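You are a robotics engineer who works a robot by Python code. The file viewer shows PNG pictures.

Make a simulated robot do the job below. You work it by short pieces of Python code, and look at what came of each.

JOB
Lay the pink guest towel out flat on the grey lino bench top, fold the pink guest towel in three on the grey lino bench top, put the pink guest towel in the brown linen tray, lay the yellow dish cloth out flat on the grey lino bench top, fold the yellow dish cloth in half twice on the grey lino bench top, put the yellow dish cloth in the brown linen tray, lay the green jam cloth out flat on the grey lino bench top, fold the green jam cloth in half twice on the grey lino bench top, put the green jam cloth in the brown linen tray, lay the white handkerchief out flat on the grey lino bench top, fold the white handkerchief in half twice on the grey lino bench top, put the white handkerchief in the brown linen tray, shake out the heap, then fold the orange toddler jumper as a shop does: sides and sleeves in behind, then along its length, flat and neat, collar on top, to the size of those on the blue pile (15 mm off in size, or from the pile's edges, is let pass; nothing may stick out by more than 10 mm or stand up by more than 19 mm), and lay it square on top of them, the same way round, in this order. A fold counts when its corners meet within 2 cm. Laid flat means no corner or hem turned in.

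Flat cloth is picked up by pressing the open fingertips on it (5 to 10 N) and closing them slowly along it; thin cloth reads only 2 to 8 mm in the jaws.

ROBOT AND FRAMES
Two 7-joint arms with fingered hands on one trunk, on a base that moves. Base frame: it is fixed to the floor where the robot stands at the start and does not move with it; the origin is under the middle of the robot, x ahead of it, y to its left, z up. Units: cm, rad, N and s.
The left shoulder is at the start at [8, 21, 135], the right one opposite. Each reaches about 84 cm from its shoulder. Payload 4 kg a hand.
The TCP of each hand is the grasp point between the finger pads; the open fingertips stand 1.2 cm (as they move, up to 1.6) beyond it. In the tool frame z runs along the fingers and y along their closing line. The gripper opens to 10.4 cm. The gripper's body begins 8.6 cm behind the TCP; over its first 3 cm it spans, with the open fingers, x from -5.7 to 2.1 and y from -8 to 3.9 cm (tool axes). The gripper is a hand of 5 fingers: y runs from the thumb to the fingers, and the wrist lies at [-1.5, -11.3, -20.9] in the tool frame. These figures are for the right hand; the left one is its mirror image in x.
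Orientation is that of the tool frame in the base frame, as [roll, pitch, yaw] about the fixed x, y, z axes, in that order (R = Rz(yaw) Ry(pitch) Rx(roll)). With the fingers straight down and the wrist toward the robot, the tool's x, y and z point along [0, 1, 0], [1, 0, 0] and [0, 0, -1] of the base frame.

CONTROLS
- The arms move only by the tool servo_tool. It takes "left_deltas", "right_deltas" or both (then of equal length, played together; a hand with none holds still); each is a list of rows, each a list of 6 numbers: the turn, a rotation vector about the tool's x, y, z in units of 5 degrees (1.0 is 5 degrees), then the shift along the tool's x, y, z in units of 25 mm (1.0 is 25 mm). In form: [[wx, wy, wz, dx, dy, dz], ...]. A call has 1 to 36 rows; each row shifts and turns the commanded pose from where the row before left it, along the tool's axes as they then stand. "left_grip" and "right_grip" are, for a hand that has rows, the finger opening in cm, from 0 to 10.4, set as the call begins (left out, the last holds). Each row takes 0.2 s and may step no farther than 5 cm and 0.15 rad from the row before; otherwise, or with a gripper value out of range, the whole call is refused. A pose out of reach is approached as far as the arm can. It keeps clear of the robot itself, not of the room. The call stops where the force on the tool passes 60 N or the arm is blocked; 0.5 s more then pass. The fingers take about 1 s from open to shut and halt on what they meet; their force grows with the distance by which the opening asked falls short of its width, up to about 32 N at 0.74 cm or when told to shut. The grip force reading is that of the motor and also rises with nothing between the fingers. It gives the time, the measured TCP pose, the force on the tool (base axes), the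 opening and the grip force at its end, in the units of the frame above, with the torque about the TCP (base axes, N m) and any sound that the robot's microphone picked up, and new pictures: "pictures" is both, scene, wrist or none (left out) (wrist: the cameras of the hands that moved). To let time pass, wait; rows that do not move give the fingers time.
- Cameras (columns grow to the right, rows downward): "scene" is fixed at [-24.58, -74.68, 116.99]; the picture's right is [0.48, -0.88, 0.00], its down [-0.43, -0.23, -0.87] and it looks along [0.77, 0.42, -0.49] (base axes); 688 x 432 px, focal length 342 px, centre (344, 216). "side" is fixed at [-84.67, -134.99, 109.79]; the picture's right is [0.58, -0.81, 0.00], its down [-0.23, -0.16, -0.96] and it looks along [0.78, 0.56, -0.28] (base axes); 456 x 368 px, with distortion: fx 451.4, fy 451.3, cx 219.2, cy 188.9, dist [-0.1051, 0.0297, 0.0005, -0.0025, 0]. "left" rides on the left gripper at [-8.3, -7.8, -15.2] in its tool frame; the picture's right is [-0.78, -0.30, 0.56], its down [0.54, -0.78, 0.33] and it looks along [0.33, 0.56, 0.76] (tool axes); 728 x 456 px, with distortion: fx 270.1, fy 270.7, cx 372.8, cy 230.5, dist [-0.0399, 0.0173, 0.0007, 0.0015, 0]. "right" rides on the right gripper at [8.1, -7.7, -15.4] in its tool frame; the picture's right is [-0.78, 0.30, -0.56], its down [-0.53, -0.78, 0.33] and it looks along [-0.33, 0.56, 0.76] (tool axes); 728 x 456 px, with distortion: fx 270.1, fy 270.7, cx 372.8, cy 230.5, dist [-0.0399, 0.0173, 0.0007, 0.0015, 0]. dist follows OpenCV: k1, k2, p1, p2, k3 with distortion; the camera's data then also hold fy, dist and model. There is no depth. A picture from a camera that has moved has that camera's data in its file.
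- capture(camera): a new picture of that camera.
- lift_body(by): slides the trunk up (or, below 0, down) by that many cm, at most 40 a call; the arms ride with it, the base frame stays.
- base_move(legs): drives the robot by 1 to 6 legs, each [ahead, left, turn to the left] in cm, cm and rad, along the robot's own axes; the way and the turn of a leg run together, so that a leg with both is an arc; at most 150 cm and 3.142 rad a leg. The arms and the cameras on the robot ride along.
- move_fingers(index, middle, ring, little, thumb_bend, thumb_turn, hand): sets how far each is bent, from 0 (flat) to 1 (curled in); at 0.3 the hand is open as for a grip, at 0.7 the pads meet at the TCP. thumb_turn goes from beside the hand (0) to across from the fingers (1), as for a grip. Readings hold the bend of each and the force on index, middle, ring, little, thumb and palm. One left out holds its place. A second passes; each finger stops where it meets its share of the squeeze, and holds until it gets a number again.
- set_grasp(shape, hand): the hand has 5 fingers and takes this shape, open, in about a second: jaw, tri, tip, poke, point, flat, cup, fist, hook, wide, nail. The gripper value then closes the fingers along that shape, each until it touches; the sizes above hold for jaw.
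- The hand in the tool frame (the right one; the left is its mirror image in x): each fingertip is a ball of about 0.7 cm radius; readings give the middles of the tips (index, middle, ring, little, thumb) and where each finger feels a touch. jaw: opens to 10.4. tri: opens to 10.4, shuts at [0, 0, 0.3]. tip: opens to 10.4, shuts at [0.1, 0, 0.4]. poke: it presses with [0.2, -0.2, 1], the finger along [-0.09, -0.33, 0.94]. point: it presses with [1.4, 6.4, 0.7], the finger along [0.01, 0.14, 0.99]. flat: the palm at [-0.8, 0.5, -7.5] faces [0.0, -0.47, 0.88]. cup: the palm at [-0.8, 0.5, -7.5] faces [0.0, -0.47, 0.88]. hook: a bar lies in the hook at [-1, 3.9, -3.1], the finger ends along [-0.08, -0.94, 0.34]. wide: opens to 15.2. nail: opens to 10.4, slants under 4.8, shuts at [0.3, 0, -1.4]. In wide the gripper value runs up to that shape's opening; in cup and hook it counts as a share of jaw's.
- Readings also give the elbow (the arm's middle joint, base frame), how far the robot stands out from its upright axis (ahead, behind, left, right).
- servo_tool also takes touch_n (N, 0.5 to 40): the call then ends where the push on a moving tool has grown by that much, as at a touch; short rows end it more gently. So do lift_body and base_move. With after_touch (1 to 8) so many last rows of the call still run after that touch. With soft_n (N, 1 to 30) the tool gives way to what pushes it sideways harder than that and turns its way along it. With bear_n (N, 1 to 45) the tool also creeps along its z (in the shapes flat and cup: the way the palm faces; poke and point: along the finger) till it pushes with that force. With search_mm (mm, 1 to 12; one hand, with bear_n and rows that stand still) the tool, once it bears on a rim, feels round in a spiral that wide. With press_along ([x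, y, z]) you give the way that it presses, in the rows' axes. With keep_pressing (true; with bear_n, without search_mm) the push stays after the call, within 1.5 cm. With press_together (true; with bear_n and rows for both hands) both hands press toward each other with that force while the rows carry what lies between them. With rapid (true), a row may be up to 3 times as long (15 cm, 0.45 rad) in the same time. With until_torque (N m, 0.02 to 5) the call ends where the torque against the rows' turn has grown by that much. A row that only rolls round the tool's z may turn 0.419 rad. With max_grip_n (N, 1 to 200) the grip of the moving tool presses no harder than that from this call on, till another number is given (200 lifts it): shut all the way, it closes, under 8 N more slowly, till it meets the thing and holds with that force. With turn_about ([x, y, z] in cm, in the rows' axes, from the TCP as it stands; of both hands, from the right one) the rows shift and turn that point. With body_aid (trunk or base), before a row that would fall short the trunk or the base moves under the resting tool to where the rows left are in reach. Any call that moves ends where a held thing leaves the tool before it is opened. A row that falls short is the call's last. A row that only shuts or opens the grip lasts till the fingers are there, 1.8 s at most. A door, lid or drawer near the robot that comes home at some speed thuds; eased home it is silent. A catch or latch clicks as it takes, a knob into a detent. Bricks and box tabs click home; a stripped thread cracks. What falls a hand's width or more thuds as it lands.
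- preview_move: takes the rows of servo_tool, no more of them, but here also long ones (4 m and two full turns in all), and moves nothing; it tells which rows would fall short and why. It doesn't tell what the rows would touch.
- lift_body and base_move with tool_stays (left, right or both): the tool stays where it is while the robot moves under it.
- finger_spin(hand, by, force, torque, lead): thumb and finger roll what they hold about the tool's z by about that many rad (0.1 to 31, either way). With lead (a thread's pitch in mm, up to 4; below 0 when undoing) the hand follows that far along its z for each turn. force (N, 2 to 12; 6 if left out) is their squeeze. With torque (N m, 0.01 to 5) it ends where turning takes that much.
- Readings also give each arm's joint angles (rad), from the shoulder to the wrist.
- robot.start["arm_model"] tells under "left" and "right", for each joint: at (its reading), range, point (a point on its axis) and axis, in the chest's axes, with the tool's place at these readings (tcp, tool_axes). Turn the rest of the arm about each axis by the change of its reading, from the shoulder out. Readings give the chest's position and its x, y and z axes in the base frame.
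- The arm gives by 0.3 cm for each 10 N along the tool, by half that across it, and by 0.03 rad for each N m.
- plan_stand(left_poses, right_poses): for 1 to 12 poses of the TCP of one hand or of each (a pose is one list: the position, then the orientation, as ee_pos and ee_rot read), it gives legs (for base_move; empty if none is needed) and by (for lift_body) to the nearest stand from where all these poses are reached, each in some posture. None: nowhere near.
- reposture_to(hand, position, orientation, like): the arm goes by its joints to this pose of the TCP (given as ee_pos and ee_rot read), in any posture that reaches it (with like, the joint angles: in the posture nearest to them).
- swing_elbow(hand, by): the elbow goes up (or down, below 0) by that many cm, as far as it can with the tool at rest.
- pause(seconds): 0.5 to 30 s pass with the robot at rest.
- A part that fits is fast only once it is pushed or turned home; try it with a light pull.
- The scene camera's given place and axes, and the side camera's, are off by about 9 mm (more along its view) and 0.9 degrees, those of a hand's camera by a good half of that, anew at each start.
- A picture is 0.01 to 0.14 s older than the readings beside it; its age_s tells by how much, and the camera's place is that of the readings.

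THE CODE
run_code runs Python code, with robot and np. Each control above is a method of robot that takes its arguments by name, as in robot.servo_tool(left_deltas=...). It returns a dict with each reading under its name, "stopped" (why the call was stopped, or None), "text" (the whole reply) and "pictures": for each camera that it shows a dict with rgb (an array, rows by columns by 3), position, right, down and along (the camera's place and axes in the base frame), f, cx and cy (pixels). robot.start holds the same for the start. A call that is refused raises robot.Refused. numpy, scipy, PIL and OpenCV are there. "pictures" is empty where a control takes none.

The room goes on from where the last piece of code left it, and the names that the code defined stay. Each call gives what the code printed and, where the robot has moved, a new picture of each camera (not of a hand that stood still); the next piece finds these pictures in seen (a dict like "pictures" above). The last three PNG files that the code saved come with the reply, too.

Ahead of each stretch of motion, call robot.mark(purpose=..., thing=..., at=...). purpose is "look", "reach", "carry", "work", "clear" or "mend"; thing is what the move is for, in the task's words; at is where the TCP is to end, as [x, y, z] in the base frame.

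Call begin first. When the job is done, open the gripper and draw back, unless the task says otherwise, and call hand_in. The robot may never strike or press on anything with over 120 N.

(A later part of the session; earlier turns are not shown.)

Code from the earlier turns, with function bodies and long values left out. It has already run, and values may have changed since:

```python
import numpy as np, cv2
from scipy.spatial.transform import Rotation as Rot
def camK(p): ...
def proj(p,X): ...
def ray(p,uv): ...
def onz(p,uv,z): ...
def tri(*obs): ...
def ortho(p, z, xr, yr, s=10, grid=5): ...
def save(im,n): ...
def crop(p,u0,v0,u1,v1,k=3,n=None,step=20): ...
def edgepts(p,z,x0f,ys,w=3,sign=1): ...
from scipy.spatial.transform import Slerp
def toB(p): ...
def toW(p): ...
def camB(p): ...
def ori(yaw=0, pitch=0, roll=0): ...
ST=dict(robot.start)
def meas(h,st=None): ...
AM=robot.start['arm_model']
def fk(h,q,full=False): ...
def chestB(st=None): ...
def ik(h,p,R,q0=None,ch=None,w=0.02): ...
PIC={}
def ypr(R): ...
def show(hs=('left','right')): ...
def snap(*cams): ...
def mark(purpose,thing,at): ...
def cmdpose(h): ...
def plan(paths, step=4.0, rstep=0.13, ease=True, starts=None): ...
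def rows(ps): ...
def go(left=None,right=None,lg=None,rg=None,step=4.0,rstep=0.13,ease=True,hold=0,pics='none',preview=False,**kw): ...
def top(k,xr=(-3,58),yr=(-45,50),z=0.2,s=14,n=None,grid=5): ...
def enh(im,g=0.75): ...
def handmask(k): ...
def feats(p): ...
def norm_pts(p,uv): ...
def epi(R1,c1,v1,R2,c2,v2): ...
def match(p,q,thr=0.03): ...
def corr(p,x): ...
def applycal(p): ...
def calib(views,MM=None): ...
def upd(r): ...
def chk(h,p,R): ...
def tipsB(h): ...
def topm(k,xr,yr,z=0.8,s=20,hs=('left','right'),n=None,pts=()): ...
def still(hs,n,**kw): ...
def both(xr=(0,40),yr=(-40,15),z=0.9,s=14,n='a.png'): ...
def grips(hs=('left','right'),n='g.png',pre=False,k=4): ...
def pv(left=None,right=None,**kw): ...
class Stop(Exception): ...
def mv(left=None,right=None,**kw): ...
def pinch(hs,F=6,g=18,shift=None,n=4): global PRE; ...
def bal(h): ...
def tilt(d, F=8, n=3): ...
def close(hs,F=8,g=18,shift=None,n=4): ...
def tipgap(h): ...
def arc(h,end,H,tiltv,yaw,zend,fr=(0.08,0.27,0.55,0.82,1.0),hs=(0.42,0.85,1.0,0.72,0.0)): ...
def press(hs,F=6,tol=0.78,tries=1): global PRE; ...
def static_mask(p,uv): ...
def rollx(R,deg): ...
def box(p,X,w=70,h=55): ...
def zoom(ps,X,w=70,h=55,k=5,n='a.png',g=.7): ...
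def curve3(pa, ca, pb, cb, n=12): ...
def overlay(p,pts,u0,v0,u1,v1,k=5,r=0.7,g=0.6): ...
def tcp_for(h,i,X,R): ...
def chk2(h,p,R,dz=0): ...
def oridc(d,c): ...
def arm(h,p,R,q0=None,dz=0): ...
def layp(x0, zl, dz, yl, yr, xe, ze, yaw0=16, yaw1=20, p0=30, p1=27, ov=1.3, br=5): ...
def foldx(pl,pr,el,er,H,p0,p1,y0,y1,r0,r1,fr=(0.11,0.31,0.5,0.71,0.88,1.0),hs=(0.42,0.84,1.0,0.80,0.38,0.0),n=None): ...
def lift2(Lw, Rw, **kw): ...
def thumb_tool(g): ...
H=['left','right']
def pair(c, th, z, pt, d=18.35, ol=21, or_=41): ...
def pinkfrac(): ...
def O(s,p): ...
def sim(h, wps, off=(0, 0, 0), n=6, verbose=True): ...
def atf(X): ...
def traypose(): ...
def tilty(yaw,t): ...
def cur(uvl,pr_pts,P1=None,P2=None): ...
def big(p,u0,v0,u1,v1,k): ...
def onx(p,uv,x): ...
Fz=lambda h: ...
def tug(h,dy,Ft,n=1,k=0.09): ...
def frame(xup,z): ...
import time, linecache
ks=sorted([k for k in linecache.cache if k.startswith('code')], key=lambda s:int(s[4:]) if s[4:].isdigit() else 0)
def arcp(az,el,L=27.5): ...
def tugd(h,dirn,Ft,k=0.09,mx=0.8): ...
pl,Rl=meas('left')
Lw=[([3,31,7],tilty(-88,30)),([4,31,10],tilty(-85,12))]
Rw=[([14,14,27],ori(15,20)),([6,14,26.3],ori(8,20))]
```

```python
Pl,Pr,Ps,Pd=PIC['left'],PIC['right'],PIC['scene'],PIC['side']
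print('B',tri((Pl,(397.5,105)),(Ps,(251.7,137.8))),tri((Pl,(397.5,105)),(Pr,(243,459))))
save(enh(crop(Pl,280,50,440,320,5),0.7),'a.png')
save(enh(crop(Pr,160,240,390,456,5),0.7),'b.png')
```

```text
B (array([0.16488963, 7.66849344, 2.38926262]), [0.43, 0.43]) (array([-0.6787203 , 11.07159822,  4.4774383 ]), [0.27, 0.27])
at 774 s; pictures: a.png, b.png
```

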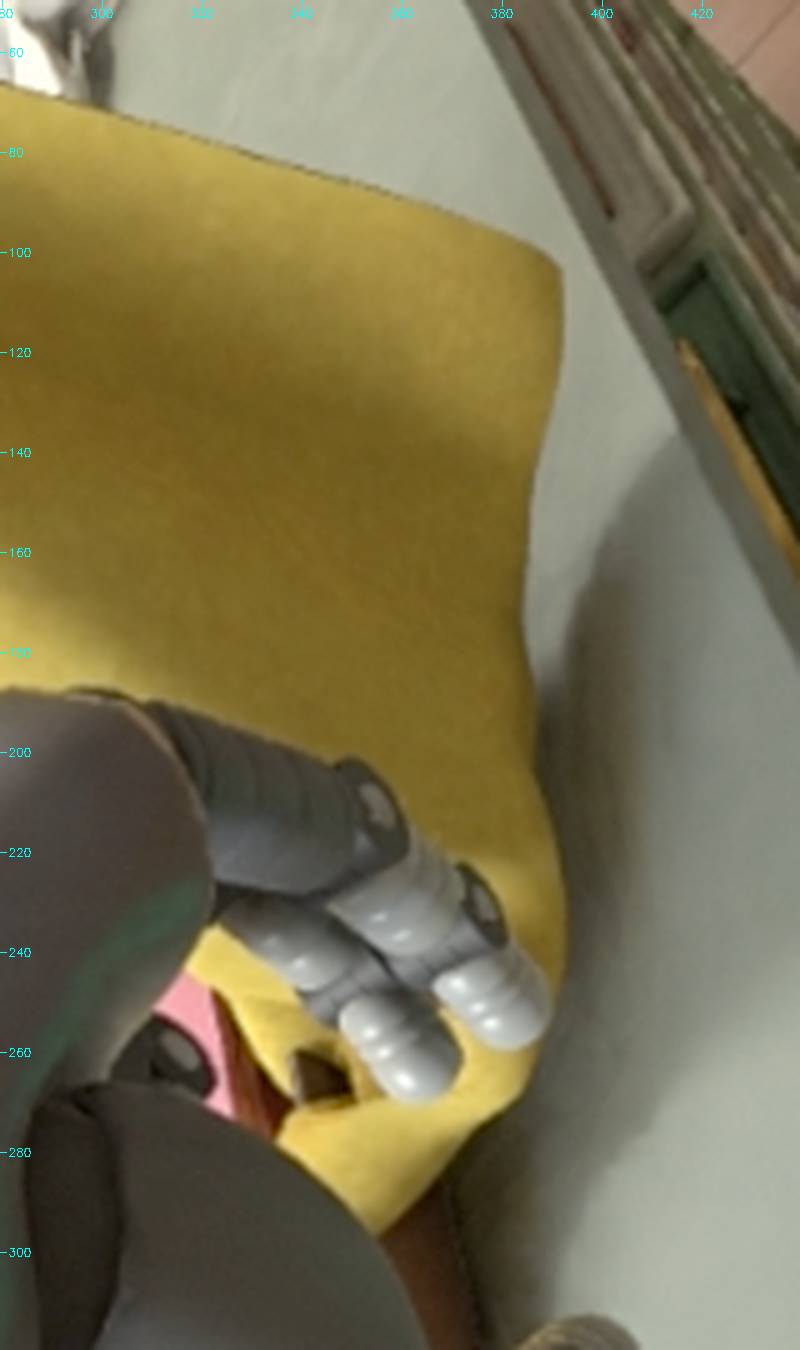

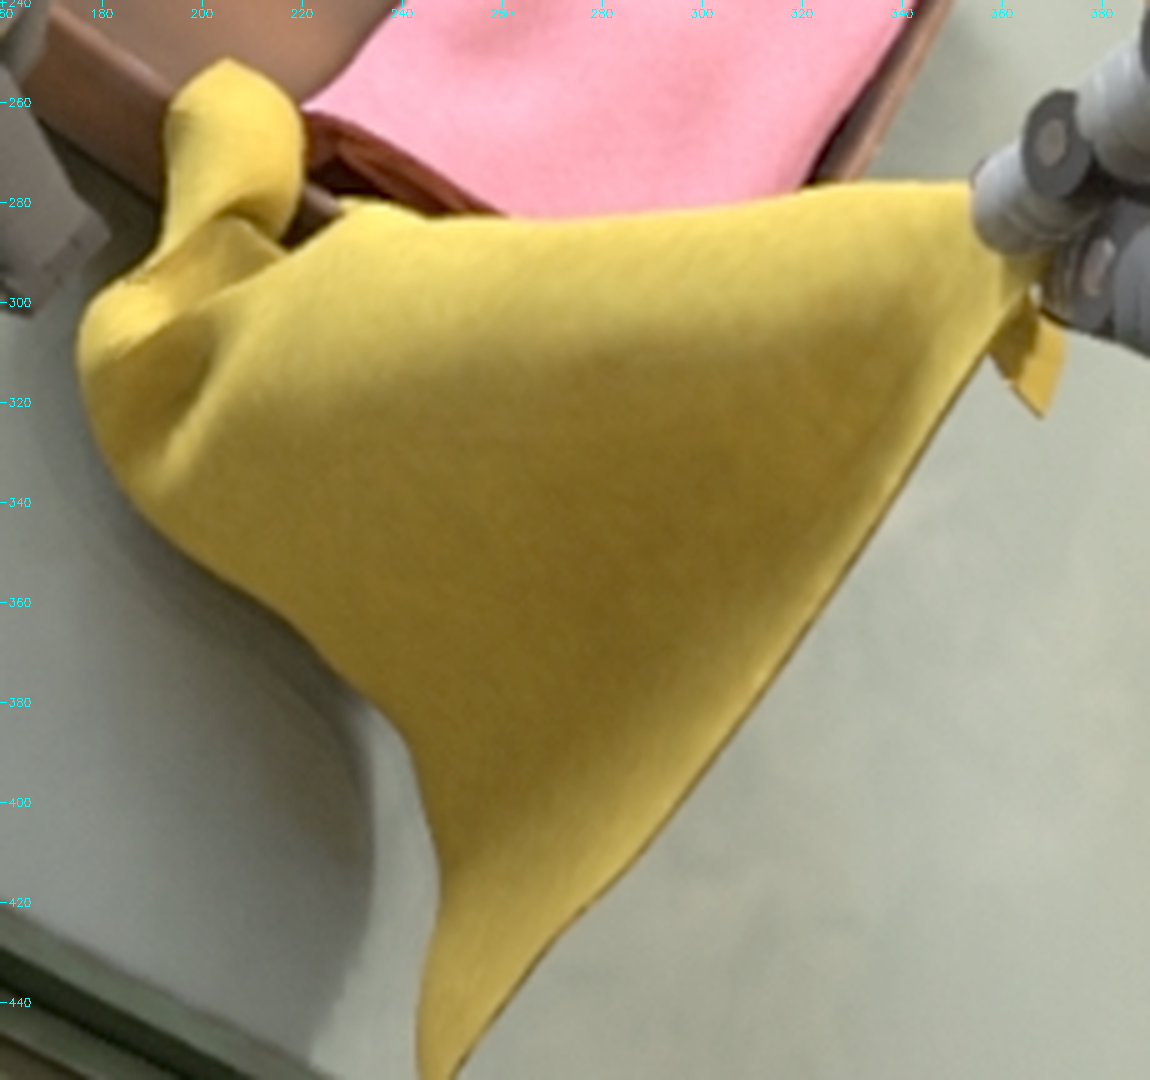

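```python
RG=frame([-0.2,0,0.98],[0.35,-0.93,-0.05]); tg=np.array([7.0,14.6,20.0])
Lw=[([3,32,14],tilty(-75,40)),(tg-RG[:,2]*12+[0,0,-1],RG),(tg,RG)]
sim('left',Lw); print(pv(Lw))
for yw,t in((90,50),(75,50),(60,45)):
    for y in (13,18): arm('right',[12.5,y,2.5],tilty(yw,t))
```

```text
left [ 3. 32. 14.] err 0.0 elb [-34.  63.  32.] q [ 1.83  1.09 -2.26  2.25  0.96 -0.4  -1.04]
   left [ 3. 26. 18.] err 1.5 elb [-34.  59.  26.] q [ 1.87  0.85 -2.57  1.77  0.48  0.67  1.46]
   left [ 7. 15. 20.] err 0.0 elb [-26.  55.  21.] q [ 1.53  0.6  -2.5   1.79  1.08  0.57  0.75]
left (0, 0, 0) worst 1.5 margin 0.00
True
right [12. 13.  2.] err 0.0 elb [-28. -15.  17.] wr [-3.  2. 17.] cam [-4.  5.  6.] q [-1.58 -0.3   1.01  1.68  0.61 -0.53 -1.52] margin 0.29 j0
right [12. 18.  2.] err 0.0 elb [-28.  -8.  15.] wr [-3.  7. 17.] cam [-4. 10.  6.] q [-1.22 -0.08  0.7   1.63  0.45 -0.59 -1.57] margin 0.65 j0
right [12. 13.  2.] err 0.0 elb [-28. -17.  17.] wr [-4.  2. 15.] cam [-6.  8.  5.] q [-1.5  -0.35  0.85  1.65  0.43 -0.26 -1.12] margin 0.37 j0
right [12. 18.  2.] err 0.0 elb [-27. -13.  16.] wr [-4.  7. 15.] cam [-6. 13.  5.] q [-1.65 -0.23  0.93  1.6   0.09 -0.3  -0.83] margin 0.22 j0
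right [12. 13.  2.] err 0.0 elb [-29. -16.  17.] wr [-5.  2. 14.] cam [-6. 10.  6.] q [-1.4  -0.32  0.75  1.65 -0.01 -0.2  -0.47] margin 0.46 j0
right [12. 18.  2.] err 0.0 elb [-28. -12.  16.] wr [-5.  7. 14.] cam [-6. 15.  6.] q [-1.38 -0.18  0.69  1.59 -0.24 -0.26 -0.33] margin 0.48 j0
at 774 s; pictures: scene, side
```

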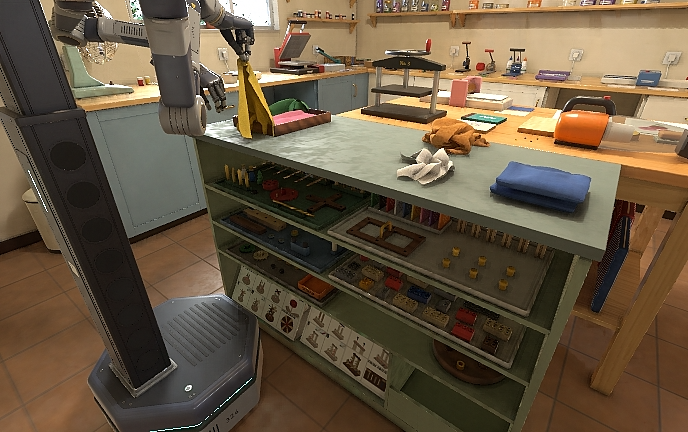

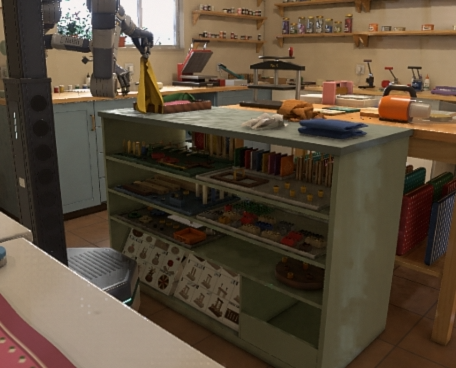

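```python
off=(-10,0,0)
Lw=[([4,31,14],tilty(-78,40)),(tg-RG[:,2]*11+[0,0,-1],RG),(tg,RG),([5,26,19],RG),([1,26,15],RG)]
sim('left',Lw,off)
sim('right',[([4,6,28],ori(15,20)),([3,3,15],tilty(40,30)),([7,9,5],tilty(70,45)),([12.5,13,2.5],tilty(80,50)),([12.5,18,2.5],tilty(85,50))],off)
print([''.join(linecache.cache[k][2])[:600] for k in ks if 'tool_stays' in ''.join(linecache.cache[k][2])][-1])
```

```text
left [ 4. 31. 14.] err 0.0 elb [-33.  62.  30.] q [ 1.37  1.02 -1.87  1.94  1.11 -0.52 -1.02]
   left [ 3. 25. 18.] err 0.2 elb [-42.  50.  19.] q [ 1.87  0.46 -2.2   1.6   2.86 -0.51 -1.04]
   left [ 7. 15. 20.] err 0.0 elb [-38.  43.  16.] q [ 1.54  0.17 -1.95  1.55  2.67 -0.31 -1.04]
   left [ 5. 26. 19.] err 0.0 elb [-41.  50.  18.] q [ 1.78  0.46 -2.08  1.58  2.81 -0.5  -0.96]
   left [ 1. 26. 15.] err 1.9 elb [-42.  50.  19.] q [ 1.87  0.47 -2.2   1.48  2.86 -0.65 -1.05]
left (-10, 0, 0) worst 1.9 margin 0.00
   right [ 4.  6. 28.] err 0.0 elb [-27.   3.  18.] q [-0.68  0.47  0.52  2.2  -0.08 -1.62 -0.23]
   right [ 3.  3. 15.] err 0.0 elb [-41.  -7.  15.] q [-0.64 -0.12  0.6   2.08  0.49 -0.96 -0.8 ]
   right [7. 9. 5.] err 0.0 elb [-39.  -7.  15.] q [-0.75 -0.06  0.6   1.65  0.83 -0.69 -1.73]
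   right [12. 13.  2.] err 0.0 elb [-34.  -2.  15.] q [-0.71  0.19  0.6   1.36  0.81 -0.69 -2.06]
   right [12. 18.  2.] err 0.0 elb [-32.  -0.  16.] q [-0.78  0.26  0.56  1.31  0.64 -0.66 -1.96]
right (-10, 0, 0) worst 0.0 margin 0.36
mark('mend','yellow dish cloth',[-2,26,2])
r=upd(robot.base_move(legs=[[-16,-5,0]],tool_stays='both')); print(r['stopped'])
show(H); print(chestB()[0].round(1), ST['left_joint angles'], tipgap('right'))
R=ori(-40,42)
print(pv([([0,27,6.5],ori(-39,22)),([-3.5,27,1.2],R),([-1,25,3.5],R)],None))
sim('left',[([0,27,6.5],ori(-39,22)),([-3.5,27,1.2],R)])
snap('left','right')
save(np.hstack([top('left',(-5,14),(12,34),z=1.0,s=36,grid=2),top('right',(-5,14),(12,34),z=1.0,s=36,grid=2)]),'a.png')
at 774 s; pictures: none, as the robot has not moved
```

```python
RG=frame([-0.15,0.05,0.98],[0.55,-0.83,-0.05]); tg=np.array([7.0,14.8,19.0]); print(RG.round(2))
RT=frame([0.3,-0.3,0.9],[0.62,-0.62,-0.45])
for off in[(-16,0,0),(-16,-4,0)]:
    Lw=[([3,30,14],tilty(-70,42)),(tg-RG[:,2]*10+[0,0,-0.5],RG),(tg,RG),([5,21,17],RT),([3,27,14],RT)]
    sim('left',Lw,off)
    sim('right',[([4,6,28],ori(15,20)),([3,3,15],tilty(40,30)),([7,9,5],tilty(70,45)),([12.5,13,2.5],tilty(80,50)),([12.5,18,2.5],tilty(85,50))],off)
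```

```text
[[ 0.15  0.83  0.53]
 [-0.05  0.55 -0.84]
 [-0.99  0.1   0.12]]
   left [ 3. 30. 14.] err 0.0 elb [-36.  60.  27.] q [ 1.25  0.9  -1.76  1.81  1.01 -0.48 -0.93]
   left [ 2. 23. 17.] err 2.1 elb [-46.  43.  16.] q [ 1.87  0.2  -2.13  1.49  2.86 -0.37 -1.13]
   left [ 7. 15. 19.] err 0.0 elb [-43.  31.  16.] q [ 1.72 -0.21 -1.86  1.38  2.38 -0.33 -1.01]
   left [ 5. 21. 17.] err 0.0 elb [-44.  36.  15.] q [ 1.53 -0.05 -1.87  1.81  2.72  0.65 -1.46]
   left [ 3. 27. 14.] err 0.0 elb [-45.  47.  17.] q [ 1.69  0.33 -2.12  1.84  2.71  0.58 -1.09]
left (-16, 0, 0) worst 2.1 margin 0.00
   right [ 4.  6. 28.] err 0.0 elb [-30.   4.  19.] q [-0.6   0.6   0.51  1.98 -0.07 -1.53 -0.28]
   right [ 3.  3. 15.] err 0.0 elb [-41.  -3.  15.] q [-0.51  0.13  0.56  1.89  0.47 -1.04 -0.93]
   right [7. 9. 5.] err 0.0 elb [-39.  -3.  15.] q [-0.5   0.17  0.48  1.45  0.81 -0.78 -1.85]
   right [12. 13.  2.] err 0.0 elb [-34.  -0.  16.] q [-0.46  0.38  0.43  1.12  0.83 -0.71 -2.15]
   right [12. 18.  2.] err 0.0 elb [-33.   1.  17.] q [-0.53  0.44  0.39  1.07  0.69 -0.66 -2.07]
right (-16, 0, 0) worst 0.0 margin 0.48
   left [ 3. 30. 14.] err 0.0 elb [-38.  57.  28.] q [ 1.34  0.96 -1.78  1.78  1.29 -0.46 -1.18]
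   left [ 2. 23. 17.] err 1.6 elb [-46.  41.  16.] q [ 1.87  0.28 -2.08  1.5   2.86 -0.42 -1.06]
   left [ 7. 15. 19.] err 0.0 elb [-43.  30.  15.] q [ 1.87 -0.09 -2.01  1.42  2.41 -0.33 -0.92]
   left [ 5. 21. 17.] err 0.0 elb [-41.  43.  17.] q [ 1.3   0.31 -1.77  1.85  2.76  0.72 -1.12]
   left [ 3. 27. 14.] err 0.0 elb [-45.  48.  19.] q [ 1.64  0.5  -2.07  1.85  2.77  0.54 -0.97]
left (-16, -4, 0) worst 1.6 margin 0.00
   right [ 4.  6. 28.] err 0.0 elb [-30.   1.  19.] q [-0.68  0.61  0.46  1.94 -0.17 -1.49 -0.18]
   right [ 3.  3. 15.] err 0.0 elb [-41.  -7.  15.] q [-0.59  0.13  0.49  1.88  0.34 -0.98 -0.79]
   right [7. 9. 5.] err 0.0 elb [-39.  -7.  15.] q [-0.54  0.19  0.39  1.43  0.72 -0.68 -1.72]
   right [12. 13.  2.] err 0.0 elb [-33.  -4.  17.] q [-0.49  0.4   0.34  1.08  0.78 -0.61 -2.05]
   right [12. 18.  2.] err 0.0 elb [-32.  -2.  18.] q [-0.56  0.48  0.31  1.    0.63 -0.57 -1.96]
right (-16, -4, 0) worst 0.0 margin 0.52
at 774 s; pictures: none, as the robot has not moved
```

```python
def clear2(pl,Rl,pr,Rr):
    def pts(h,p,R):
        s=1 if h=='right' else -1
        L=[((0,0,0),1.8),((0,3.5,-4),2.2),((-3*s,3.5,-5),2.2),((0,-3.5,-4),2),((0,-4.5,-8.5),2.6),((-1.5*s,1,-9),3.8),((-1.5*s,-3,-12),4),((-1.5*s,-7,-16),4),((-1.5*s,-11.3,-20.9),5),((8.1*s,-7.7,-15.3),3.2)]
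        return [(np.array(p)+R@np.array(a,float),r) for a,r in L]
    return min((np.linalg.norm(a-b)-ra-rb,i,j) for i,(a,ra) in enumerate(pts('left',pl,Rl)) for j,(b,rb) in enumerate(pts('right',pr,Rr)))
tg=np.array([7.3,14.8,18.0])
for name,RG in [('a',frame([0,0.6,0.8],[0,-0.8,-0.6])),('b',Rot.from_euler('z',15,degrees=True).as_matrix()@frame([0,-0.5,0.87],[0,-0.87,-0.5])),('c',Rot.from_euler('z',25,degrees=True).as_matrix()@frame([0,-0.42,0.9],[0,-0.9,-0.42]))]:
    print(name,RG[:,2].round(2),RG[:,1].round(2),[np.round(clear2(tg,RG,[6,14,26.5],ori(y,20)),1).tolist() for y in(8,30,50)], np.round(clear2([11,16,20],RG,[19.5,12,4.3],ori(90,0)),1))
    for off in[(0,0,0),(-6,0,0)]:
        sim('left',[(tg-RG[:,2]*11,RG),(tg,RG),([11,16,21],RG)],off)
for off in[(0,0,0),(-6,0,0)]: sim('right',[([6,14,26.5],ori(30,20)),([12,4,24],ori(60,10)),([19.5,11,10],ori(88,0)),([19.5,12,4.3],ori(88,0))],off)
```

```text
a [ 0.  -0.8  0.6] [ 1.  0. -0.] [[5.0, 0.0, 0.0], [5.0, 0.0, 0.0], [5.0, 0.0, 0.0]] [2.4 2.  5. ]
   left [ 7. 24. 11.] err 0.0 elb [-28.  43.  16.] q [ 1.58  0.19 -1.85  0.9   2.77 -1.37 -0.63]
   left [ 7. 15. 18.] err 0.2 elb [-29.  42.  16.] q [ 1.87  0.16 -2.34  1.23  2.86 -1.03 -0.73]
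   left [11. 16. 21.] err 0.0 elb [-28.  39.  15.] q [ 1.87  0.07 -2.14  1.27  2.6  -0.99 -0.5 ]
left (0, 0, 0) worst 0.2 margin 0.00
   left [ 7. 24. 11.] err 0.0 elb [-28.  43.  16.] q [ 0.74  0.28 -1.1   0.7   2.86 -1.37 -0.63]
   left [ 7. 15. 18.] err 0.0 elb [-30.  41.  15.] q [ 0.71  0.16 -1.14  1.06  2.83 -1.04 -0.66]
   left [11. 16. 21.] err 0.0 elb [-27.  42.  16.] q [ 0.59  0.26 -1.03  1.08  2.86 -0.97 -0.6 ]
left (-6, 0, 0) worst 0.0 margin 0.00
b [ 0.22 -0.84 -0.5 ] [0.97 0.26 0.  ] [[1.2, 9.0, 9.0], [4.1, 3.0, 0.0], [4.1, 3.0, 0.0]] [6.7 0.  9. ]
   left [ 5. 24. 23.] err 0.0 elb [-34.  57.  24.] q [ 1.87  0.77 -2.16  2.35  0.6  -0.64  1.28]
   left [ 7. 15. 18.] err 0.0 elb [-30.  48.  18.] q [ 1.84  0.37 -2.41  2.12  0.13 -0.67  1.36]
   left [11. 16. 21.] err 0.0 elb [-29.  42.  16.] q [ 1.74  0.17 -2.09  2.1   0.37 -0.86  1.04]
left (0, 0, 0) worst 0.0 margin 0.00
   left [ 5. 24. 23.] err 0.0 elb [-35.  52.  19.] q [ 1.64  0.51 -1.8   2.17  0.74 -0.84  1.04]
   left [ 7. 15. 18.] err 0.0 elb [-33.  43.  16.] q [ 1.47  0.18 -1.87  1.96  0.36 -0.75  1.05]
   left [11. 16. 21.] err 0.0 elb [-31.  24.  18.] q [ 1.78 -0.43 -1.72  1.91  0.38 -1.12  0.37]
left (-6, 0, 0) worst 0.0 margin 0.09
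c [ 0.38 -0.82 -0.42] [0.91 0.42 0.  ] [[0.9, 9.0, 9.0], [3.7, 9.0, 9.0], [4.2, 3.0, 0.0]] [6.7 0.  9. ]
   left [ 3. 24. 23.] err 0.0 elb [-34.  60.  28.] q [ 1.87  0.92 -2.51  2.4  -0.35 -0.54  2.2 ]
   left [ 7. 15. 18.] err 0.0 elb [-29.  51.  19.] q [ 1.67  0.46 -2.49  2.11 -0.47 -0.69  2.09]
   left [11. 16. 21.] err 0.0 elb [-27.  50.  18.] q [ 1.49  0.41 -2.15  2.12 -0.17 -0.74  1.83]
left (0, 0, 0) worst 0.0 margin 0.00
   left [ 3. 24. 23.] err 0.0 elb [-39.  54.  21.] q [ 1.87  0.6  -2.24  2.25  0.23 -0.61  1.55]
   left [ 7. 15. 18.] err 0.0 elb [-35.  44.  16.] q [ 1.78  0.2  -2.31  1.97 -0.07 -0.62  1.53]
   left [11. 16. 21.] err 0.0 elb [-33.  36.  15.] q [ 1.83 -0.05 -2.11  1.95  0.19 -0.76  1.06]
left (-6, 0, 0) worst 0.0 margin 0.00
   right [ 6. 14. 26.] err 0.0 elb [-22.   0.  16.] q [-0.89  0.28  0.44  2.34 -0.02 -1.61 -0.13]
   right [12.  4. 24.] err 0.0 elb [-11.  -3.  19.] q [-0.12  0.58  0.31  1.88  0.66 -2.01 -0.8 ]
   right [20. 11. 10.] err 0.0 elb [-8. -2. 21.] q [-0.16  0.72  0.11  1.11  0.58 -1.72 -1.33]
   right [20. 12.  4.] err 0.0 elb [-9. -2. 20.] q [-0.18  0.68  0.1   0.99  0.58 -1.57 -1.41]
right (0, 0, 0) worst 0.0 margin 0.00
   right [ 6. 14. 26.] err 0.0 elb [-25.   3.  17.] q [-0.78  0.43  0.46  2.15  0.04 -1.56 -0.25]
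   right [12.  4. 24.] err 0.0 elb [-14.  -0.  22.] q [-0.22  0.74  0.47  1.63  0.49 -1.96 -0.96]
   right [20. 11. 10.] err 0.0 elb [-9. -0. 26.] q [-0.19  0.96  0.27  0.73  0.43 -1.62 -1.48]
   right [20. 12.  4.] err 0.0 elb [-9. -0. 26.] q [-0.19  0.94  0.27  0.57  0.43 -1.46 -1.56]
right (-6, 0, 0) worst 0.0 margin 0.05
at 774 s; pictures: none, as the robot has not moved
```

```python
def rollp(yaw,t): # left hand, closing line level along yaw; fingers t degrees off straight down, toward the right
    return Rot.from_euler('z',yaw,degrees=True).as_matrix()@Rot.from_euler('x',-t,degrees=True).as_matrix()@ori(0,0)
print(rollp(0,50)[:,2])
def simq(h,wps,off=(0,0,0),n=4):
    c,C=chestB(); q=np.array(ST[h+'_joint angles']); p0,R0_=meas(h); rg=np.array(AM[h]['range']); worst=0;mm=9;els=[]
    for k in range(1,n+1): q,e,pts=ik(h,p0,R0_,q0=q,ch=(c+np.array(off)*k/n,C))
    c=c+np.array(off)
    for p,R in wps:
        p=np.array(p,float); S=Slerp([0,1],Rot.from_matrix([R0_,R]))
        for k in range(1,n+1):
            q,e,pts=ik(h,p0+(p-p0)*k/n,S(k/n).as_matrix(),q0=q,ch=(c,C)); worst=max(worst,e); mm=min(mm,np.minimum(q-rg[:,0],rg[:,1]-q).min())
        p0,R0_=p,R; els.append(pts[3].round(0))
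    return round(worst,1),round(mm,2),els[-1],q.round(2)
for off in[(-6,0,0),(-6,-5,0),(-6,-5,4)]:
  for yaw in(-25,-10,10):
    for t in(40,55):
        RG=rollp(yaw,t)
        print(off,yaw,t,simq('left',[(tg-RG[:,2]*6+[0,4,0],RG),(tg,RG),([11,16,21],RG)],off),[round(clear2(tg,RG,[6,14,26.5],ori(y,20))[0],1) for y in(8,30,50)],round(clear2([11,16,20],RG,[19.5,12,4.3],ori(90,0))[0],1))
```

```text
[ 0.         -0.76604444 -0.64278761]
(-6, 0, 0) -25 40 (0.0, np.float64(0.8), array([-12.,  58.,  38.]), array([ 0.73,  1.33, -1.65,  1.56,  1.73, -0.64,  0.44])) [np.float64(2.4), np.float64(3.2), np.float64(3.2)] 5.6
(-6, 0, 0) -25 55 (0.0, np.float64(0.76), array([-14.,  58.,  33.]), array([ 0.78,  1.16, -1.59,  1.44,  2.04, -0.68,  0.13])) [np.float64(4.3), np.float64(4.3), np.float64(4.3)] 4.8
(-6, 0, 0) -10 40 (0.0, np.float64(0.69), array([-14.,  57.,  32.]), array([ 0.78,  1.12, -1.53,  1.74,  1.09, -0.77,  1.01])) [np.float64(1.2), np.float64(2.3), np.float64(2.9)] 6.5
(-6, 0, 0) -10 55 (0.0, np.float64(0.67), array([-15.,  59.,  35.]), array([ 0.87,  1.21, -1.74,  1.67,  1.54, -0.38,  0.78])) [np.float64(4.1), np.float64(4.1), np.float64(4.1)] 6.1
(-6, 0, 0) 10 40 (0.0, np.float64(0.45), array([-17.,  51.,  23.]), array([ 0.68,  0.75, -1.31,  1.9 ,  0.46, -1.14,  1.36])) [np.float64(-1.4), np.float64(0.9), np.float64(1.8)] 6.7
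(-6, 0, 0) 10 55 (0.0, np.float64(0.44), array([-24.,  50.,  19.]), array([ 0.88,  0.55, -1.36,  1.89,  0.54, -0.86,  1.21])) [np.float64(1.2), np.float64(3.8), np.float64(3.8)] 6.7
(-6, -5, 0) -25 40 (0.0, np.float64(0.7), array([-14.,  55.,  39.]), array([ 0.86,  1.38, -1.7 ,  1.56,  1.93, -0.65,  0.23])) [np.float64(2.4), np.float64(3.2), np.float64(3.2)] 5.6
(-6, -5, 0) -25 55 (0.0, np.float64(0.65), array([-16.,  55.,  34.]), array([ 0.89,  1.19, -1.61,  1.43,  2.16, -0.77, -0.  ])) [np.float64(4.3), np.float64(4.3), np.float64(4.3)] 4.8
(-6, -5, 0) -10 40 (0.0, np.float64(0.65), array([-16.,  56.,  37.]), array([ 0.92,  1.31, -1.68,  1.75,  1.33, -0.6 ,  0.89])) [np.float64(1.2), np.float64(2.3), np.float64(2.9)] 6.5
(-6, -5, 0) -10 55 (0.0, np.float64(0.6), array([-17.,  57.,  37.]), array([ 0.98,  1.3 , -1.82,  1.66,  1.98, -0.36,  0.38])) [np.float64(4.1), np.float64(4.1), np.float64(4.1)] 6.1
(-6, -5, 0) 10 40 (0.0, np.float64(0.46), array([-20.,  50.,  24.]), array([ 0.9 ,  0.83, -1.41,  1.94,  0.6 , -1.06,  1.29])) [np.float64(-1.4), np.float64(0.9), np.float64(1.8)] 6.7
(-6, -5, 0) 10 55 (0.0, np.float64(0.46), array([-22.,  55.,  28.]), array([ 1.1 ,  0.97, -1.71,  1.9 ,  0.67, -0.58,  1.5 ])) [np.float64(1.2), np.float64(3.8), np.float64(3.8)] 6.7
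(-6, -5, 4) -25 40 (0.0, np.float64(0.7), array([-14.,  55.,  40.]), array([ 0.85,  1.27, -1.73,  1.51,  1.88, -0.63,  0.16])) [np.float64(2.4), np.float64(3.2), np.float64(3.2)] 5.6
(-6, -5, 4) -25 55 (0.0, np.float64(0.69), array([-17.,  54.,  35.]), array([ 0.88,  1.08, -1.61,  1.36,  2.12, -0.78, -0.09])) [np.float64(4.3), np.float64(4.3), np.float64(4.3)] 4.8
(-6, -5, 4) -10 40 (0.0, np.float64(0.65), array([-17.,  55.,  37.]), array([ 0.94,  1.15, -1.69,  1.7 ,  1.25, -0.61,  0.8 ])) [np.float64(1.2), np.float64(2.3), np.float64(2.9)] 6.5
(-6, -5, 4) -10 55 (0.0, np.float64(0.59), array([-18.,  56.,  38.]), array([ 0.99,  1.18, -1.84,  1.59,  1.97, -0.37,  0.26])) [np.float64(4.1), np.float64(4.1), np.float64(4.1)] 6.1
(-6, -5, 4) 10 40 (0.0, np.float64(0.47), array([-23.,  47.,  25.]), array([ 0.95,  0.64, -1.42,  1.88,  0.52, -1.01,  1.13])) [np.float64(-1.4), np.float64(0.9), np.float64(1.8)] 6.7
(-6, -5, 4) 10 55 (0.0, np.float64(0.34), array([-27.,  50.,  25.]), array([ 1.18,  0.66, -1.64,  1.83,  0.73, -0.64,  1.1 ])) [np.float64(1.2), np.float64(3.8), np.float64(3.8)] 6.7
at 774 s; pictures: none, as the robot has not moved
```

```python
RG=rollp(-15,55); tg=np.array([7.3,14.6,18.0])
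Lw=[([7,29,15],rollp(-50,28)),(tg-RG[:,2]*5+[0,4,-1],RG),(tg,RG)]
Rw=[([6.1,14.05,26.5],ori(12,20)),([6.3,14.05,26.6],ori(18,20)),([6.5,14.05,26.7],ori(20,20))]
print(simq('left',Lw))
mark('mend','yellow dish cloth',tg)
r=mv(left=Lw,right=Rw,lg=9,step=2.5)
show(H); snap('left','right','scene','side')
save(np.hstack([enh(crop(PIC['scene'],200,30,340,150,6),0.8),enh(crop(PIC['side'],90,20,230,140,6),0.8)]),'c.png')
```

```text
(0.0, np.float64(0.59), array([-15.,  60.,  30.]), array([ 1.07,  1.02, -1.88,  1.91,  1.25, -0.43,  0.84]))
left p [ 7.37 14.33 18.07] ypr [-14.9   0.1 -55.1] F [ 0.1 -0.5  0.3] gap 8.96 gf 0.1 ff [0.0, 0.1, 0.0, 0.1, 0.0, 0.1] elb [-14.  61.  31.]
right p [ 6.44 13.95 26.43] ypr [19.6 19.6  0. ] F [ 0.6 -0.4 -1. ] gap 0.0 gf 14.0 ff [0.0, 0.1, 0.0, 0.0, 0.1, 0.2] elb [-23.   1.  16.]
at 778 s; pictures: scene, right, left, side, c.png
```

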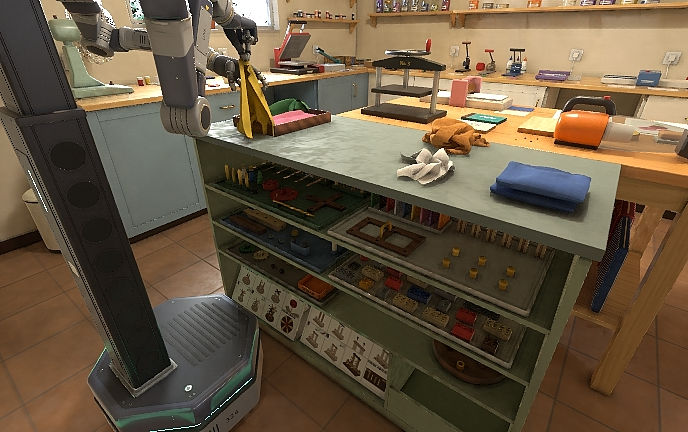

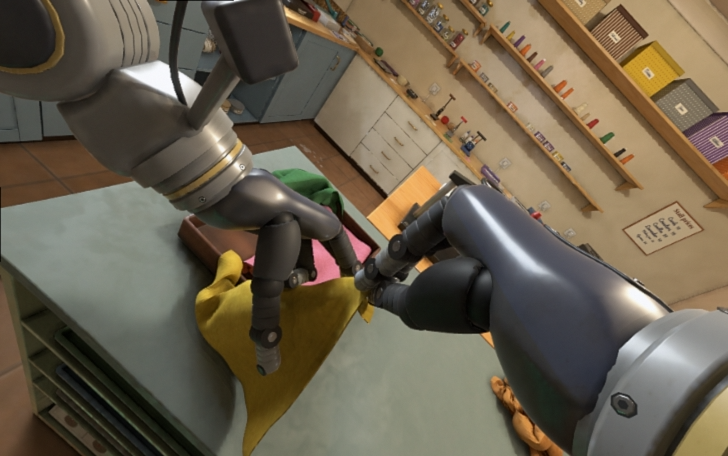

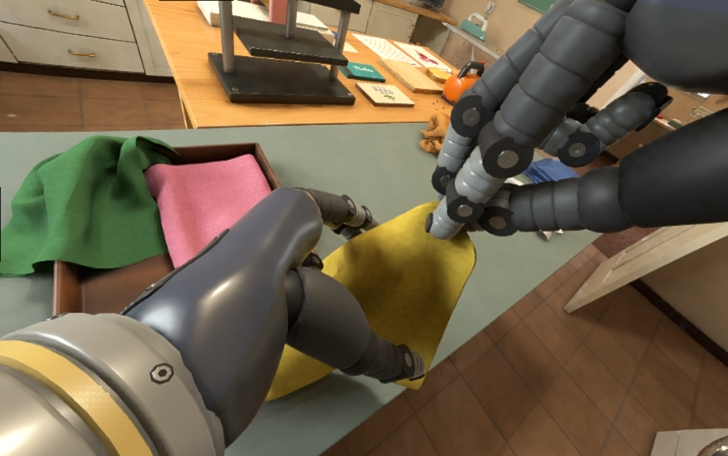

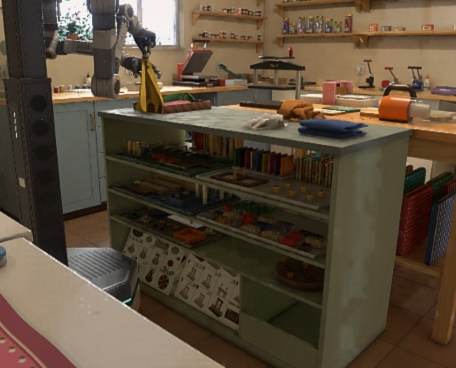

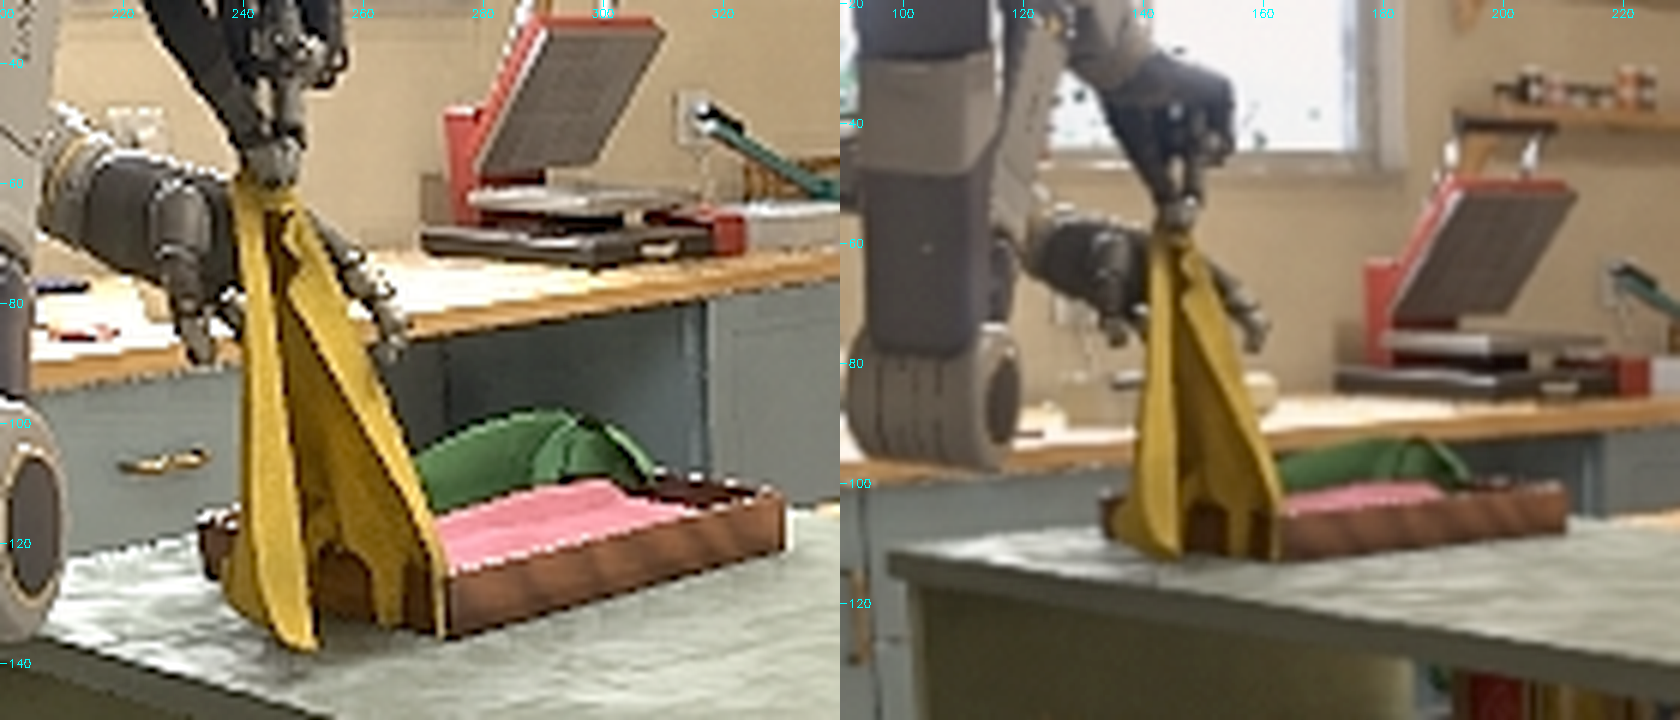

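```python
p,R=cmdpose('left')
go(left=[(p+[0.3,0,0],R)],lg=0,max_grip_n=16,hold=6)
show(H); print(tipgap('left'),ST['left_fingertips']); snap('left','right','scene','side')
save(np.hstack([enh(crop(PIC['scene'],200,30,340,150,6),0.8),enh(crop(PIC['side'],90,20,230,140,6),0.8)]),'c.png')
save(np.hstack([enh(crop(PIC['left'],300,180,500,400,4),0.7),enh(crop(PIC['right'],190,220,390,440,4),0.7)]),'a.png')
```

```text
left p [ 7.52 14.44 17.91] ypr [-14.9   0.1 -55.1] F [-0.2 -0.3 -0.2] gap 3.59 gf 0.0 ff [0.0, 0.1, 0.0, 0.0, 0.0, 0.1] elb [-14.  61.  31.]
right p [ 6.43 13.96 26.43] ypr [19.6 19.6  0. ] F [ 0.1  0.3 -0.6] gap 0.0 gf 13.6 ff [0.1, 0.0, 0.1, 0.0, 0.0, 0.0] elb [-23.   1.  16.]
[5.18, 4.76] [[-0.87, 2.59, 0.4], [0.91, 2.17, 0.41], [2.49, -0.77, -5.48], [3.63, -0.82, -6.18], [-0.03, -2.59, 0.3]]
at 783 s; pictures: scene, left, side, c.png, a.png
```

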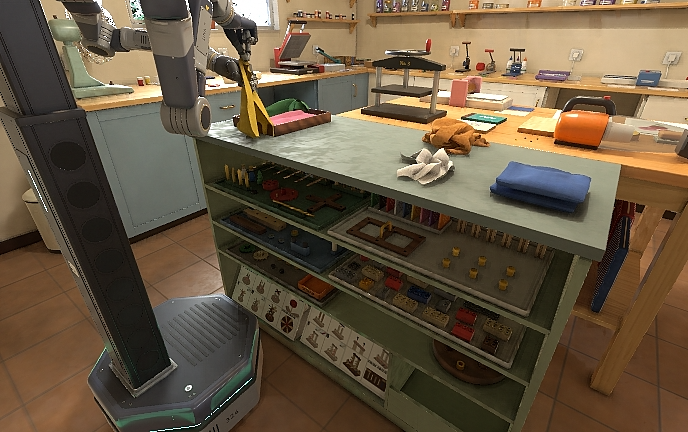

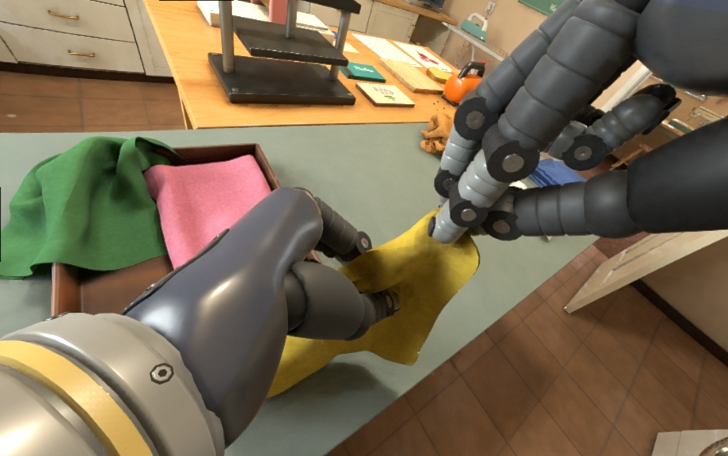

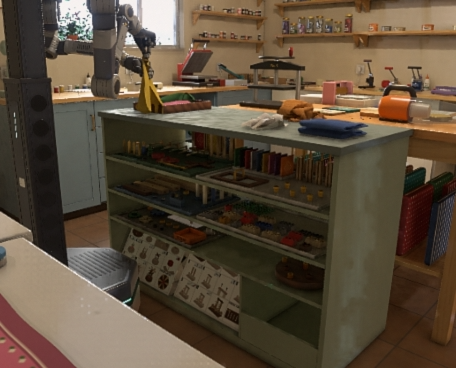

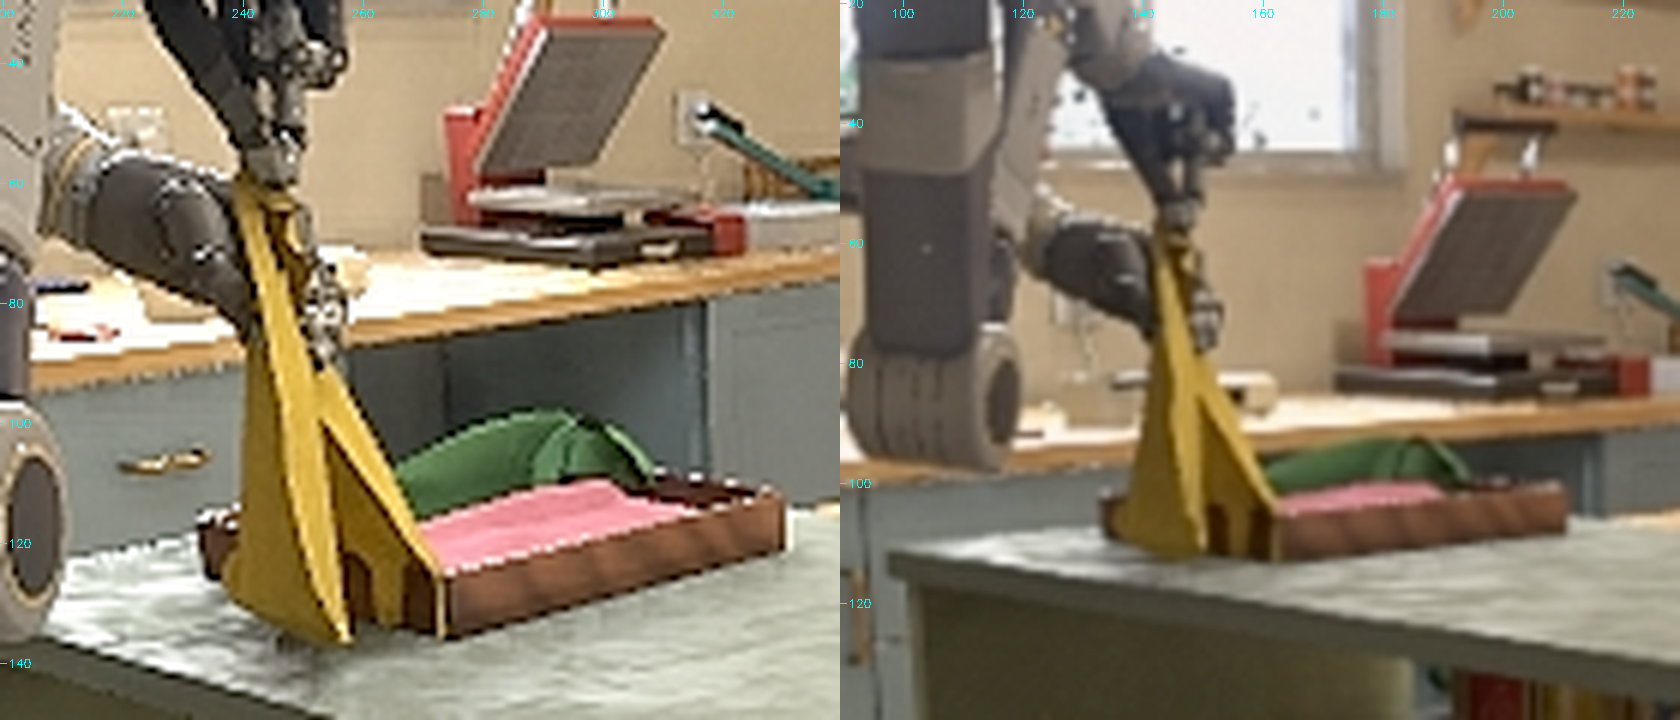

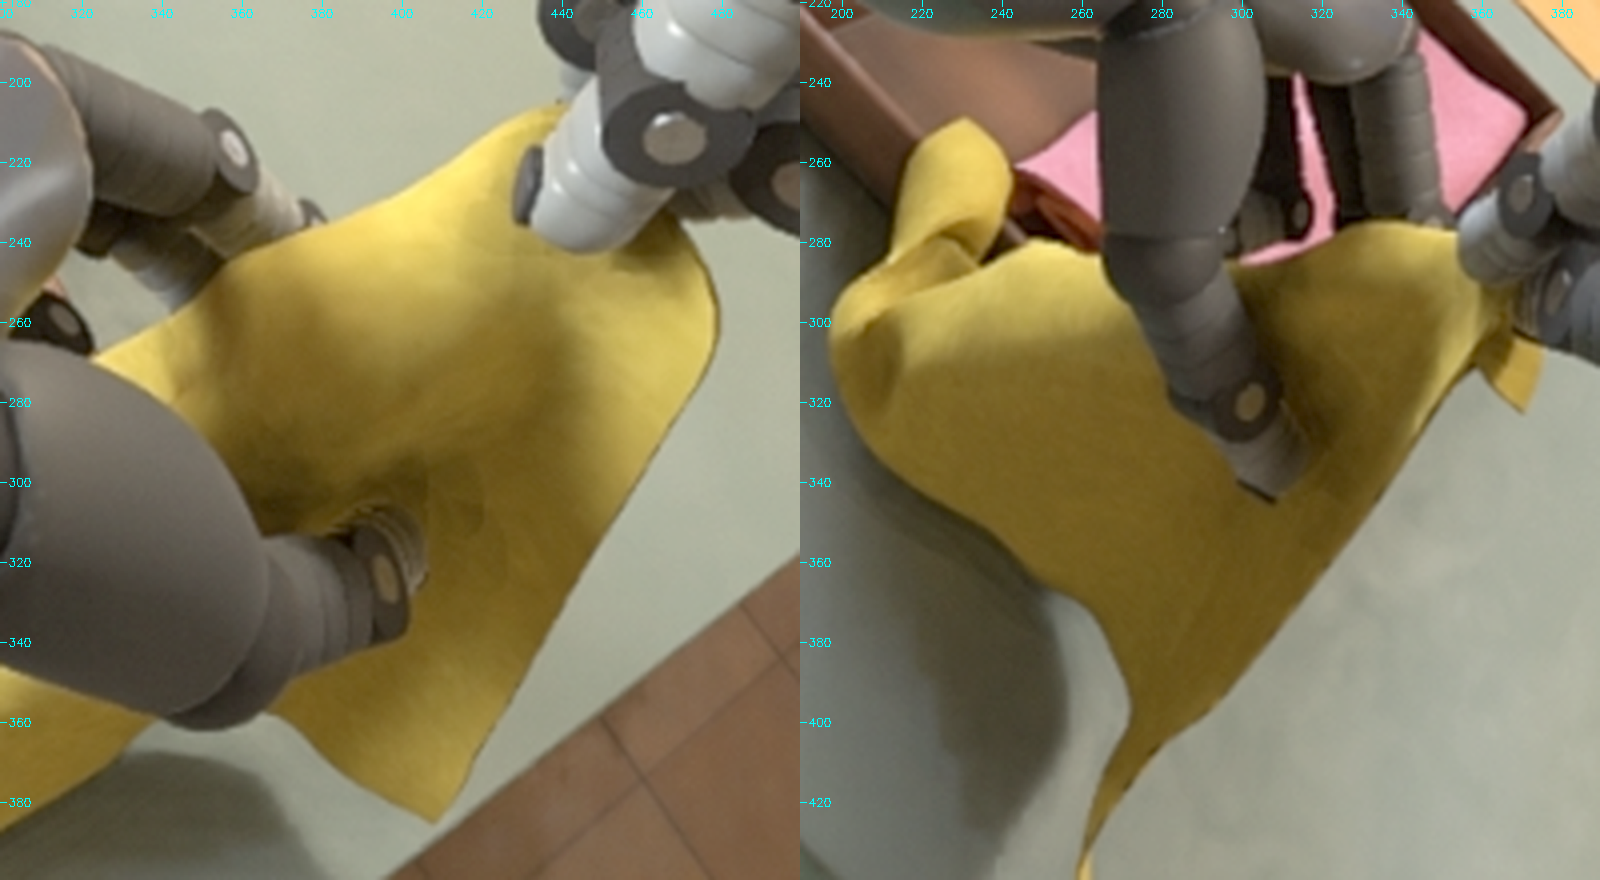

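```python
upd(robot.pause(seconds=0.5)); show(['left']); print(tipgap('left'),ST['left_fingertips'])
assert min(tipgap('left'))>0.75 or True
mark('mend','brown linen tray',[20,12,4.3])
p,R=meas('right')
Rw=[(p+[0,-0.5,1.5],R),([8,6,28],ori(30,18)),([15,3,21],ori(58,10)),([20,9,12],ori(85,0)),([20,11.8,8],ori(88,0))]
print(simq('right',Rw))
go(right=[(p+[0,0,0.05],R)],rg=3.5,hold=2)
r=mv(right=Rw,step=3.5,hold=1)
show(H); snap('left','right','scene','side')
save(np.hstack([enh(crop(PIC['scene'],200,30,340,150,6),0.8),enh(crop(PIC['side'],90,20,230,140,6),0.8)]),'c.png')
save(overlay(PIC['right'],tipsB('right'),200,180,520,456,4),'a.png')
```

```text
left p [ 7.53 14.43 17.91] ypr [-14.9   0.1 -55.1] F [ 0.5 -0.5  0.1] gap 0.0 gf 16.2 ff [0.1, 0.0, 0.0, 0.0, 0.0, 0.0] elb [-14.  61.  31.]
[1.13, 1.22] [[-0.97, 0.1, 0.45], [0.68, 0.19, 0.43], [2.44, -0.41, -6.66], [3.75, -0.55, -7.08], [0.03, -1.03, 0.44]]
(0.0, np.float64(0.04), array([-8.,  1., 22.]), array([-0.32,  0.75,  0.38,  1.05,  0.39, -1.71, -1.45]))
left p [ 7.56 14.33 17.94] ypr [-14.9   0.1 -55.1] F [ 0.4 -0.   0.1] gap 0.0 gf 16.0 ff [0.0, 0.0, 0.0, 0.0, 0.1, 0.0] elb [-14.  61.  31.]
right p [19.88 11.64  7.91] ypr [88.1  0.1 -0.2] F [-0.1  0.7  0. ] gap 3.6 gf 0.1 ff [0.0, 0.0, 0.0, 0.0, 0.0, 0.0] elb [-8.  1. 21.]
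at 791 s; pictures: scene, right, side, c.png, a.png
```

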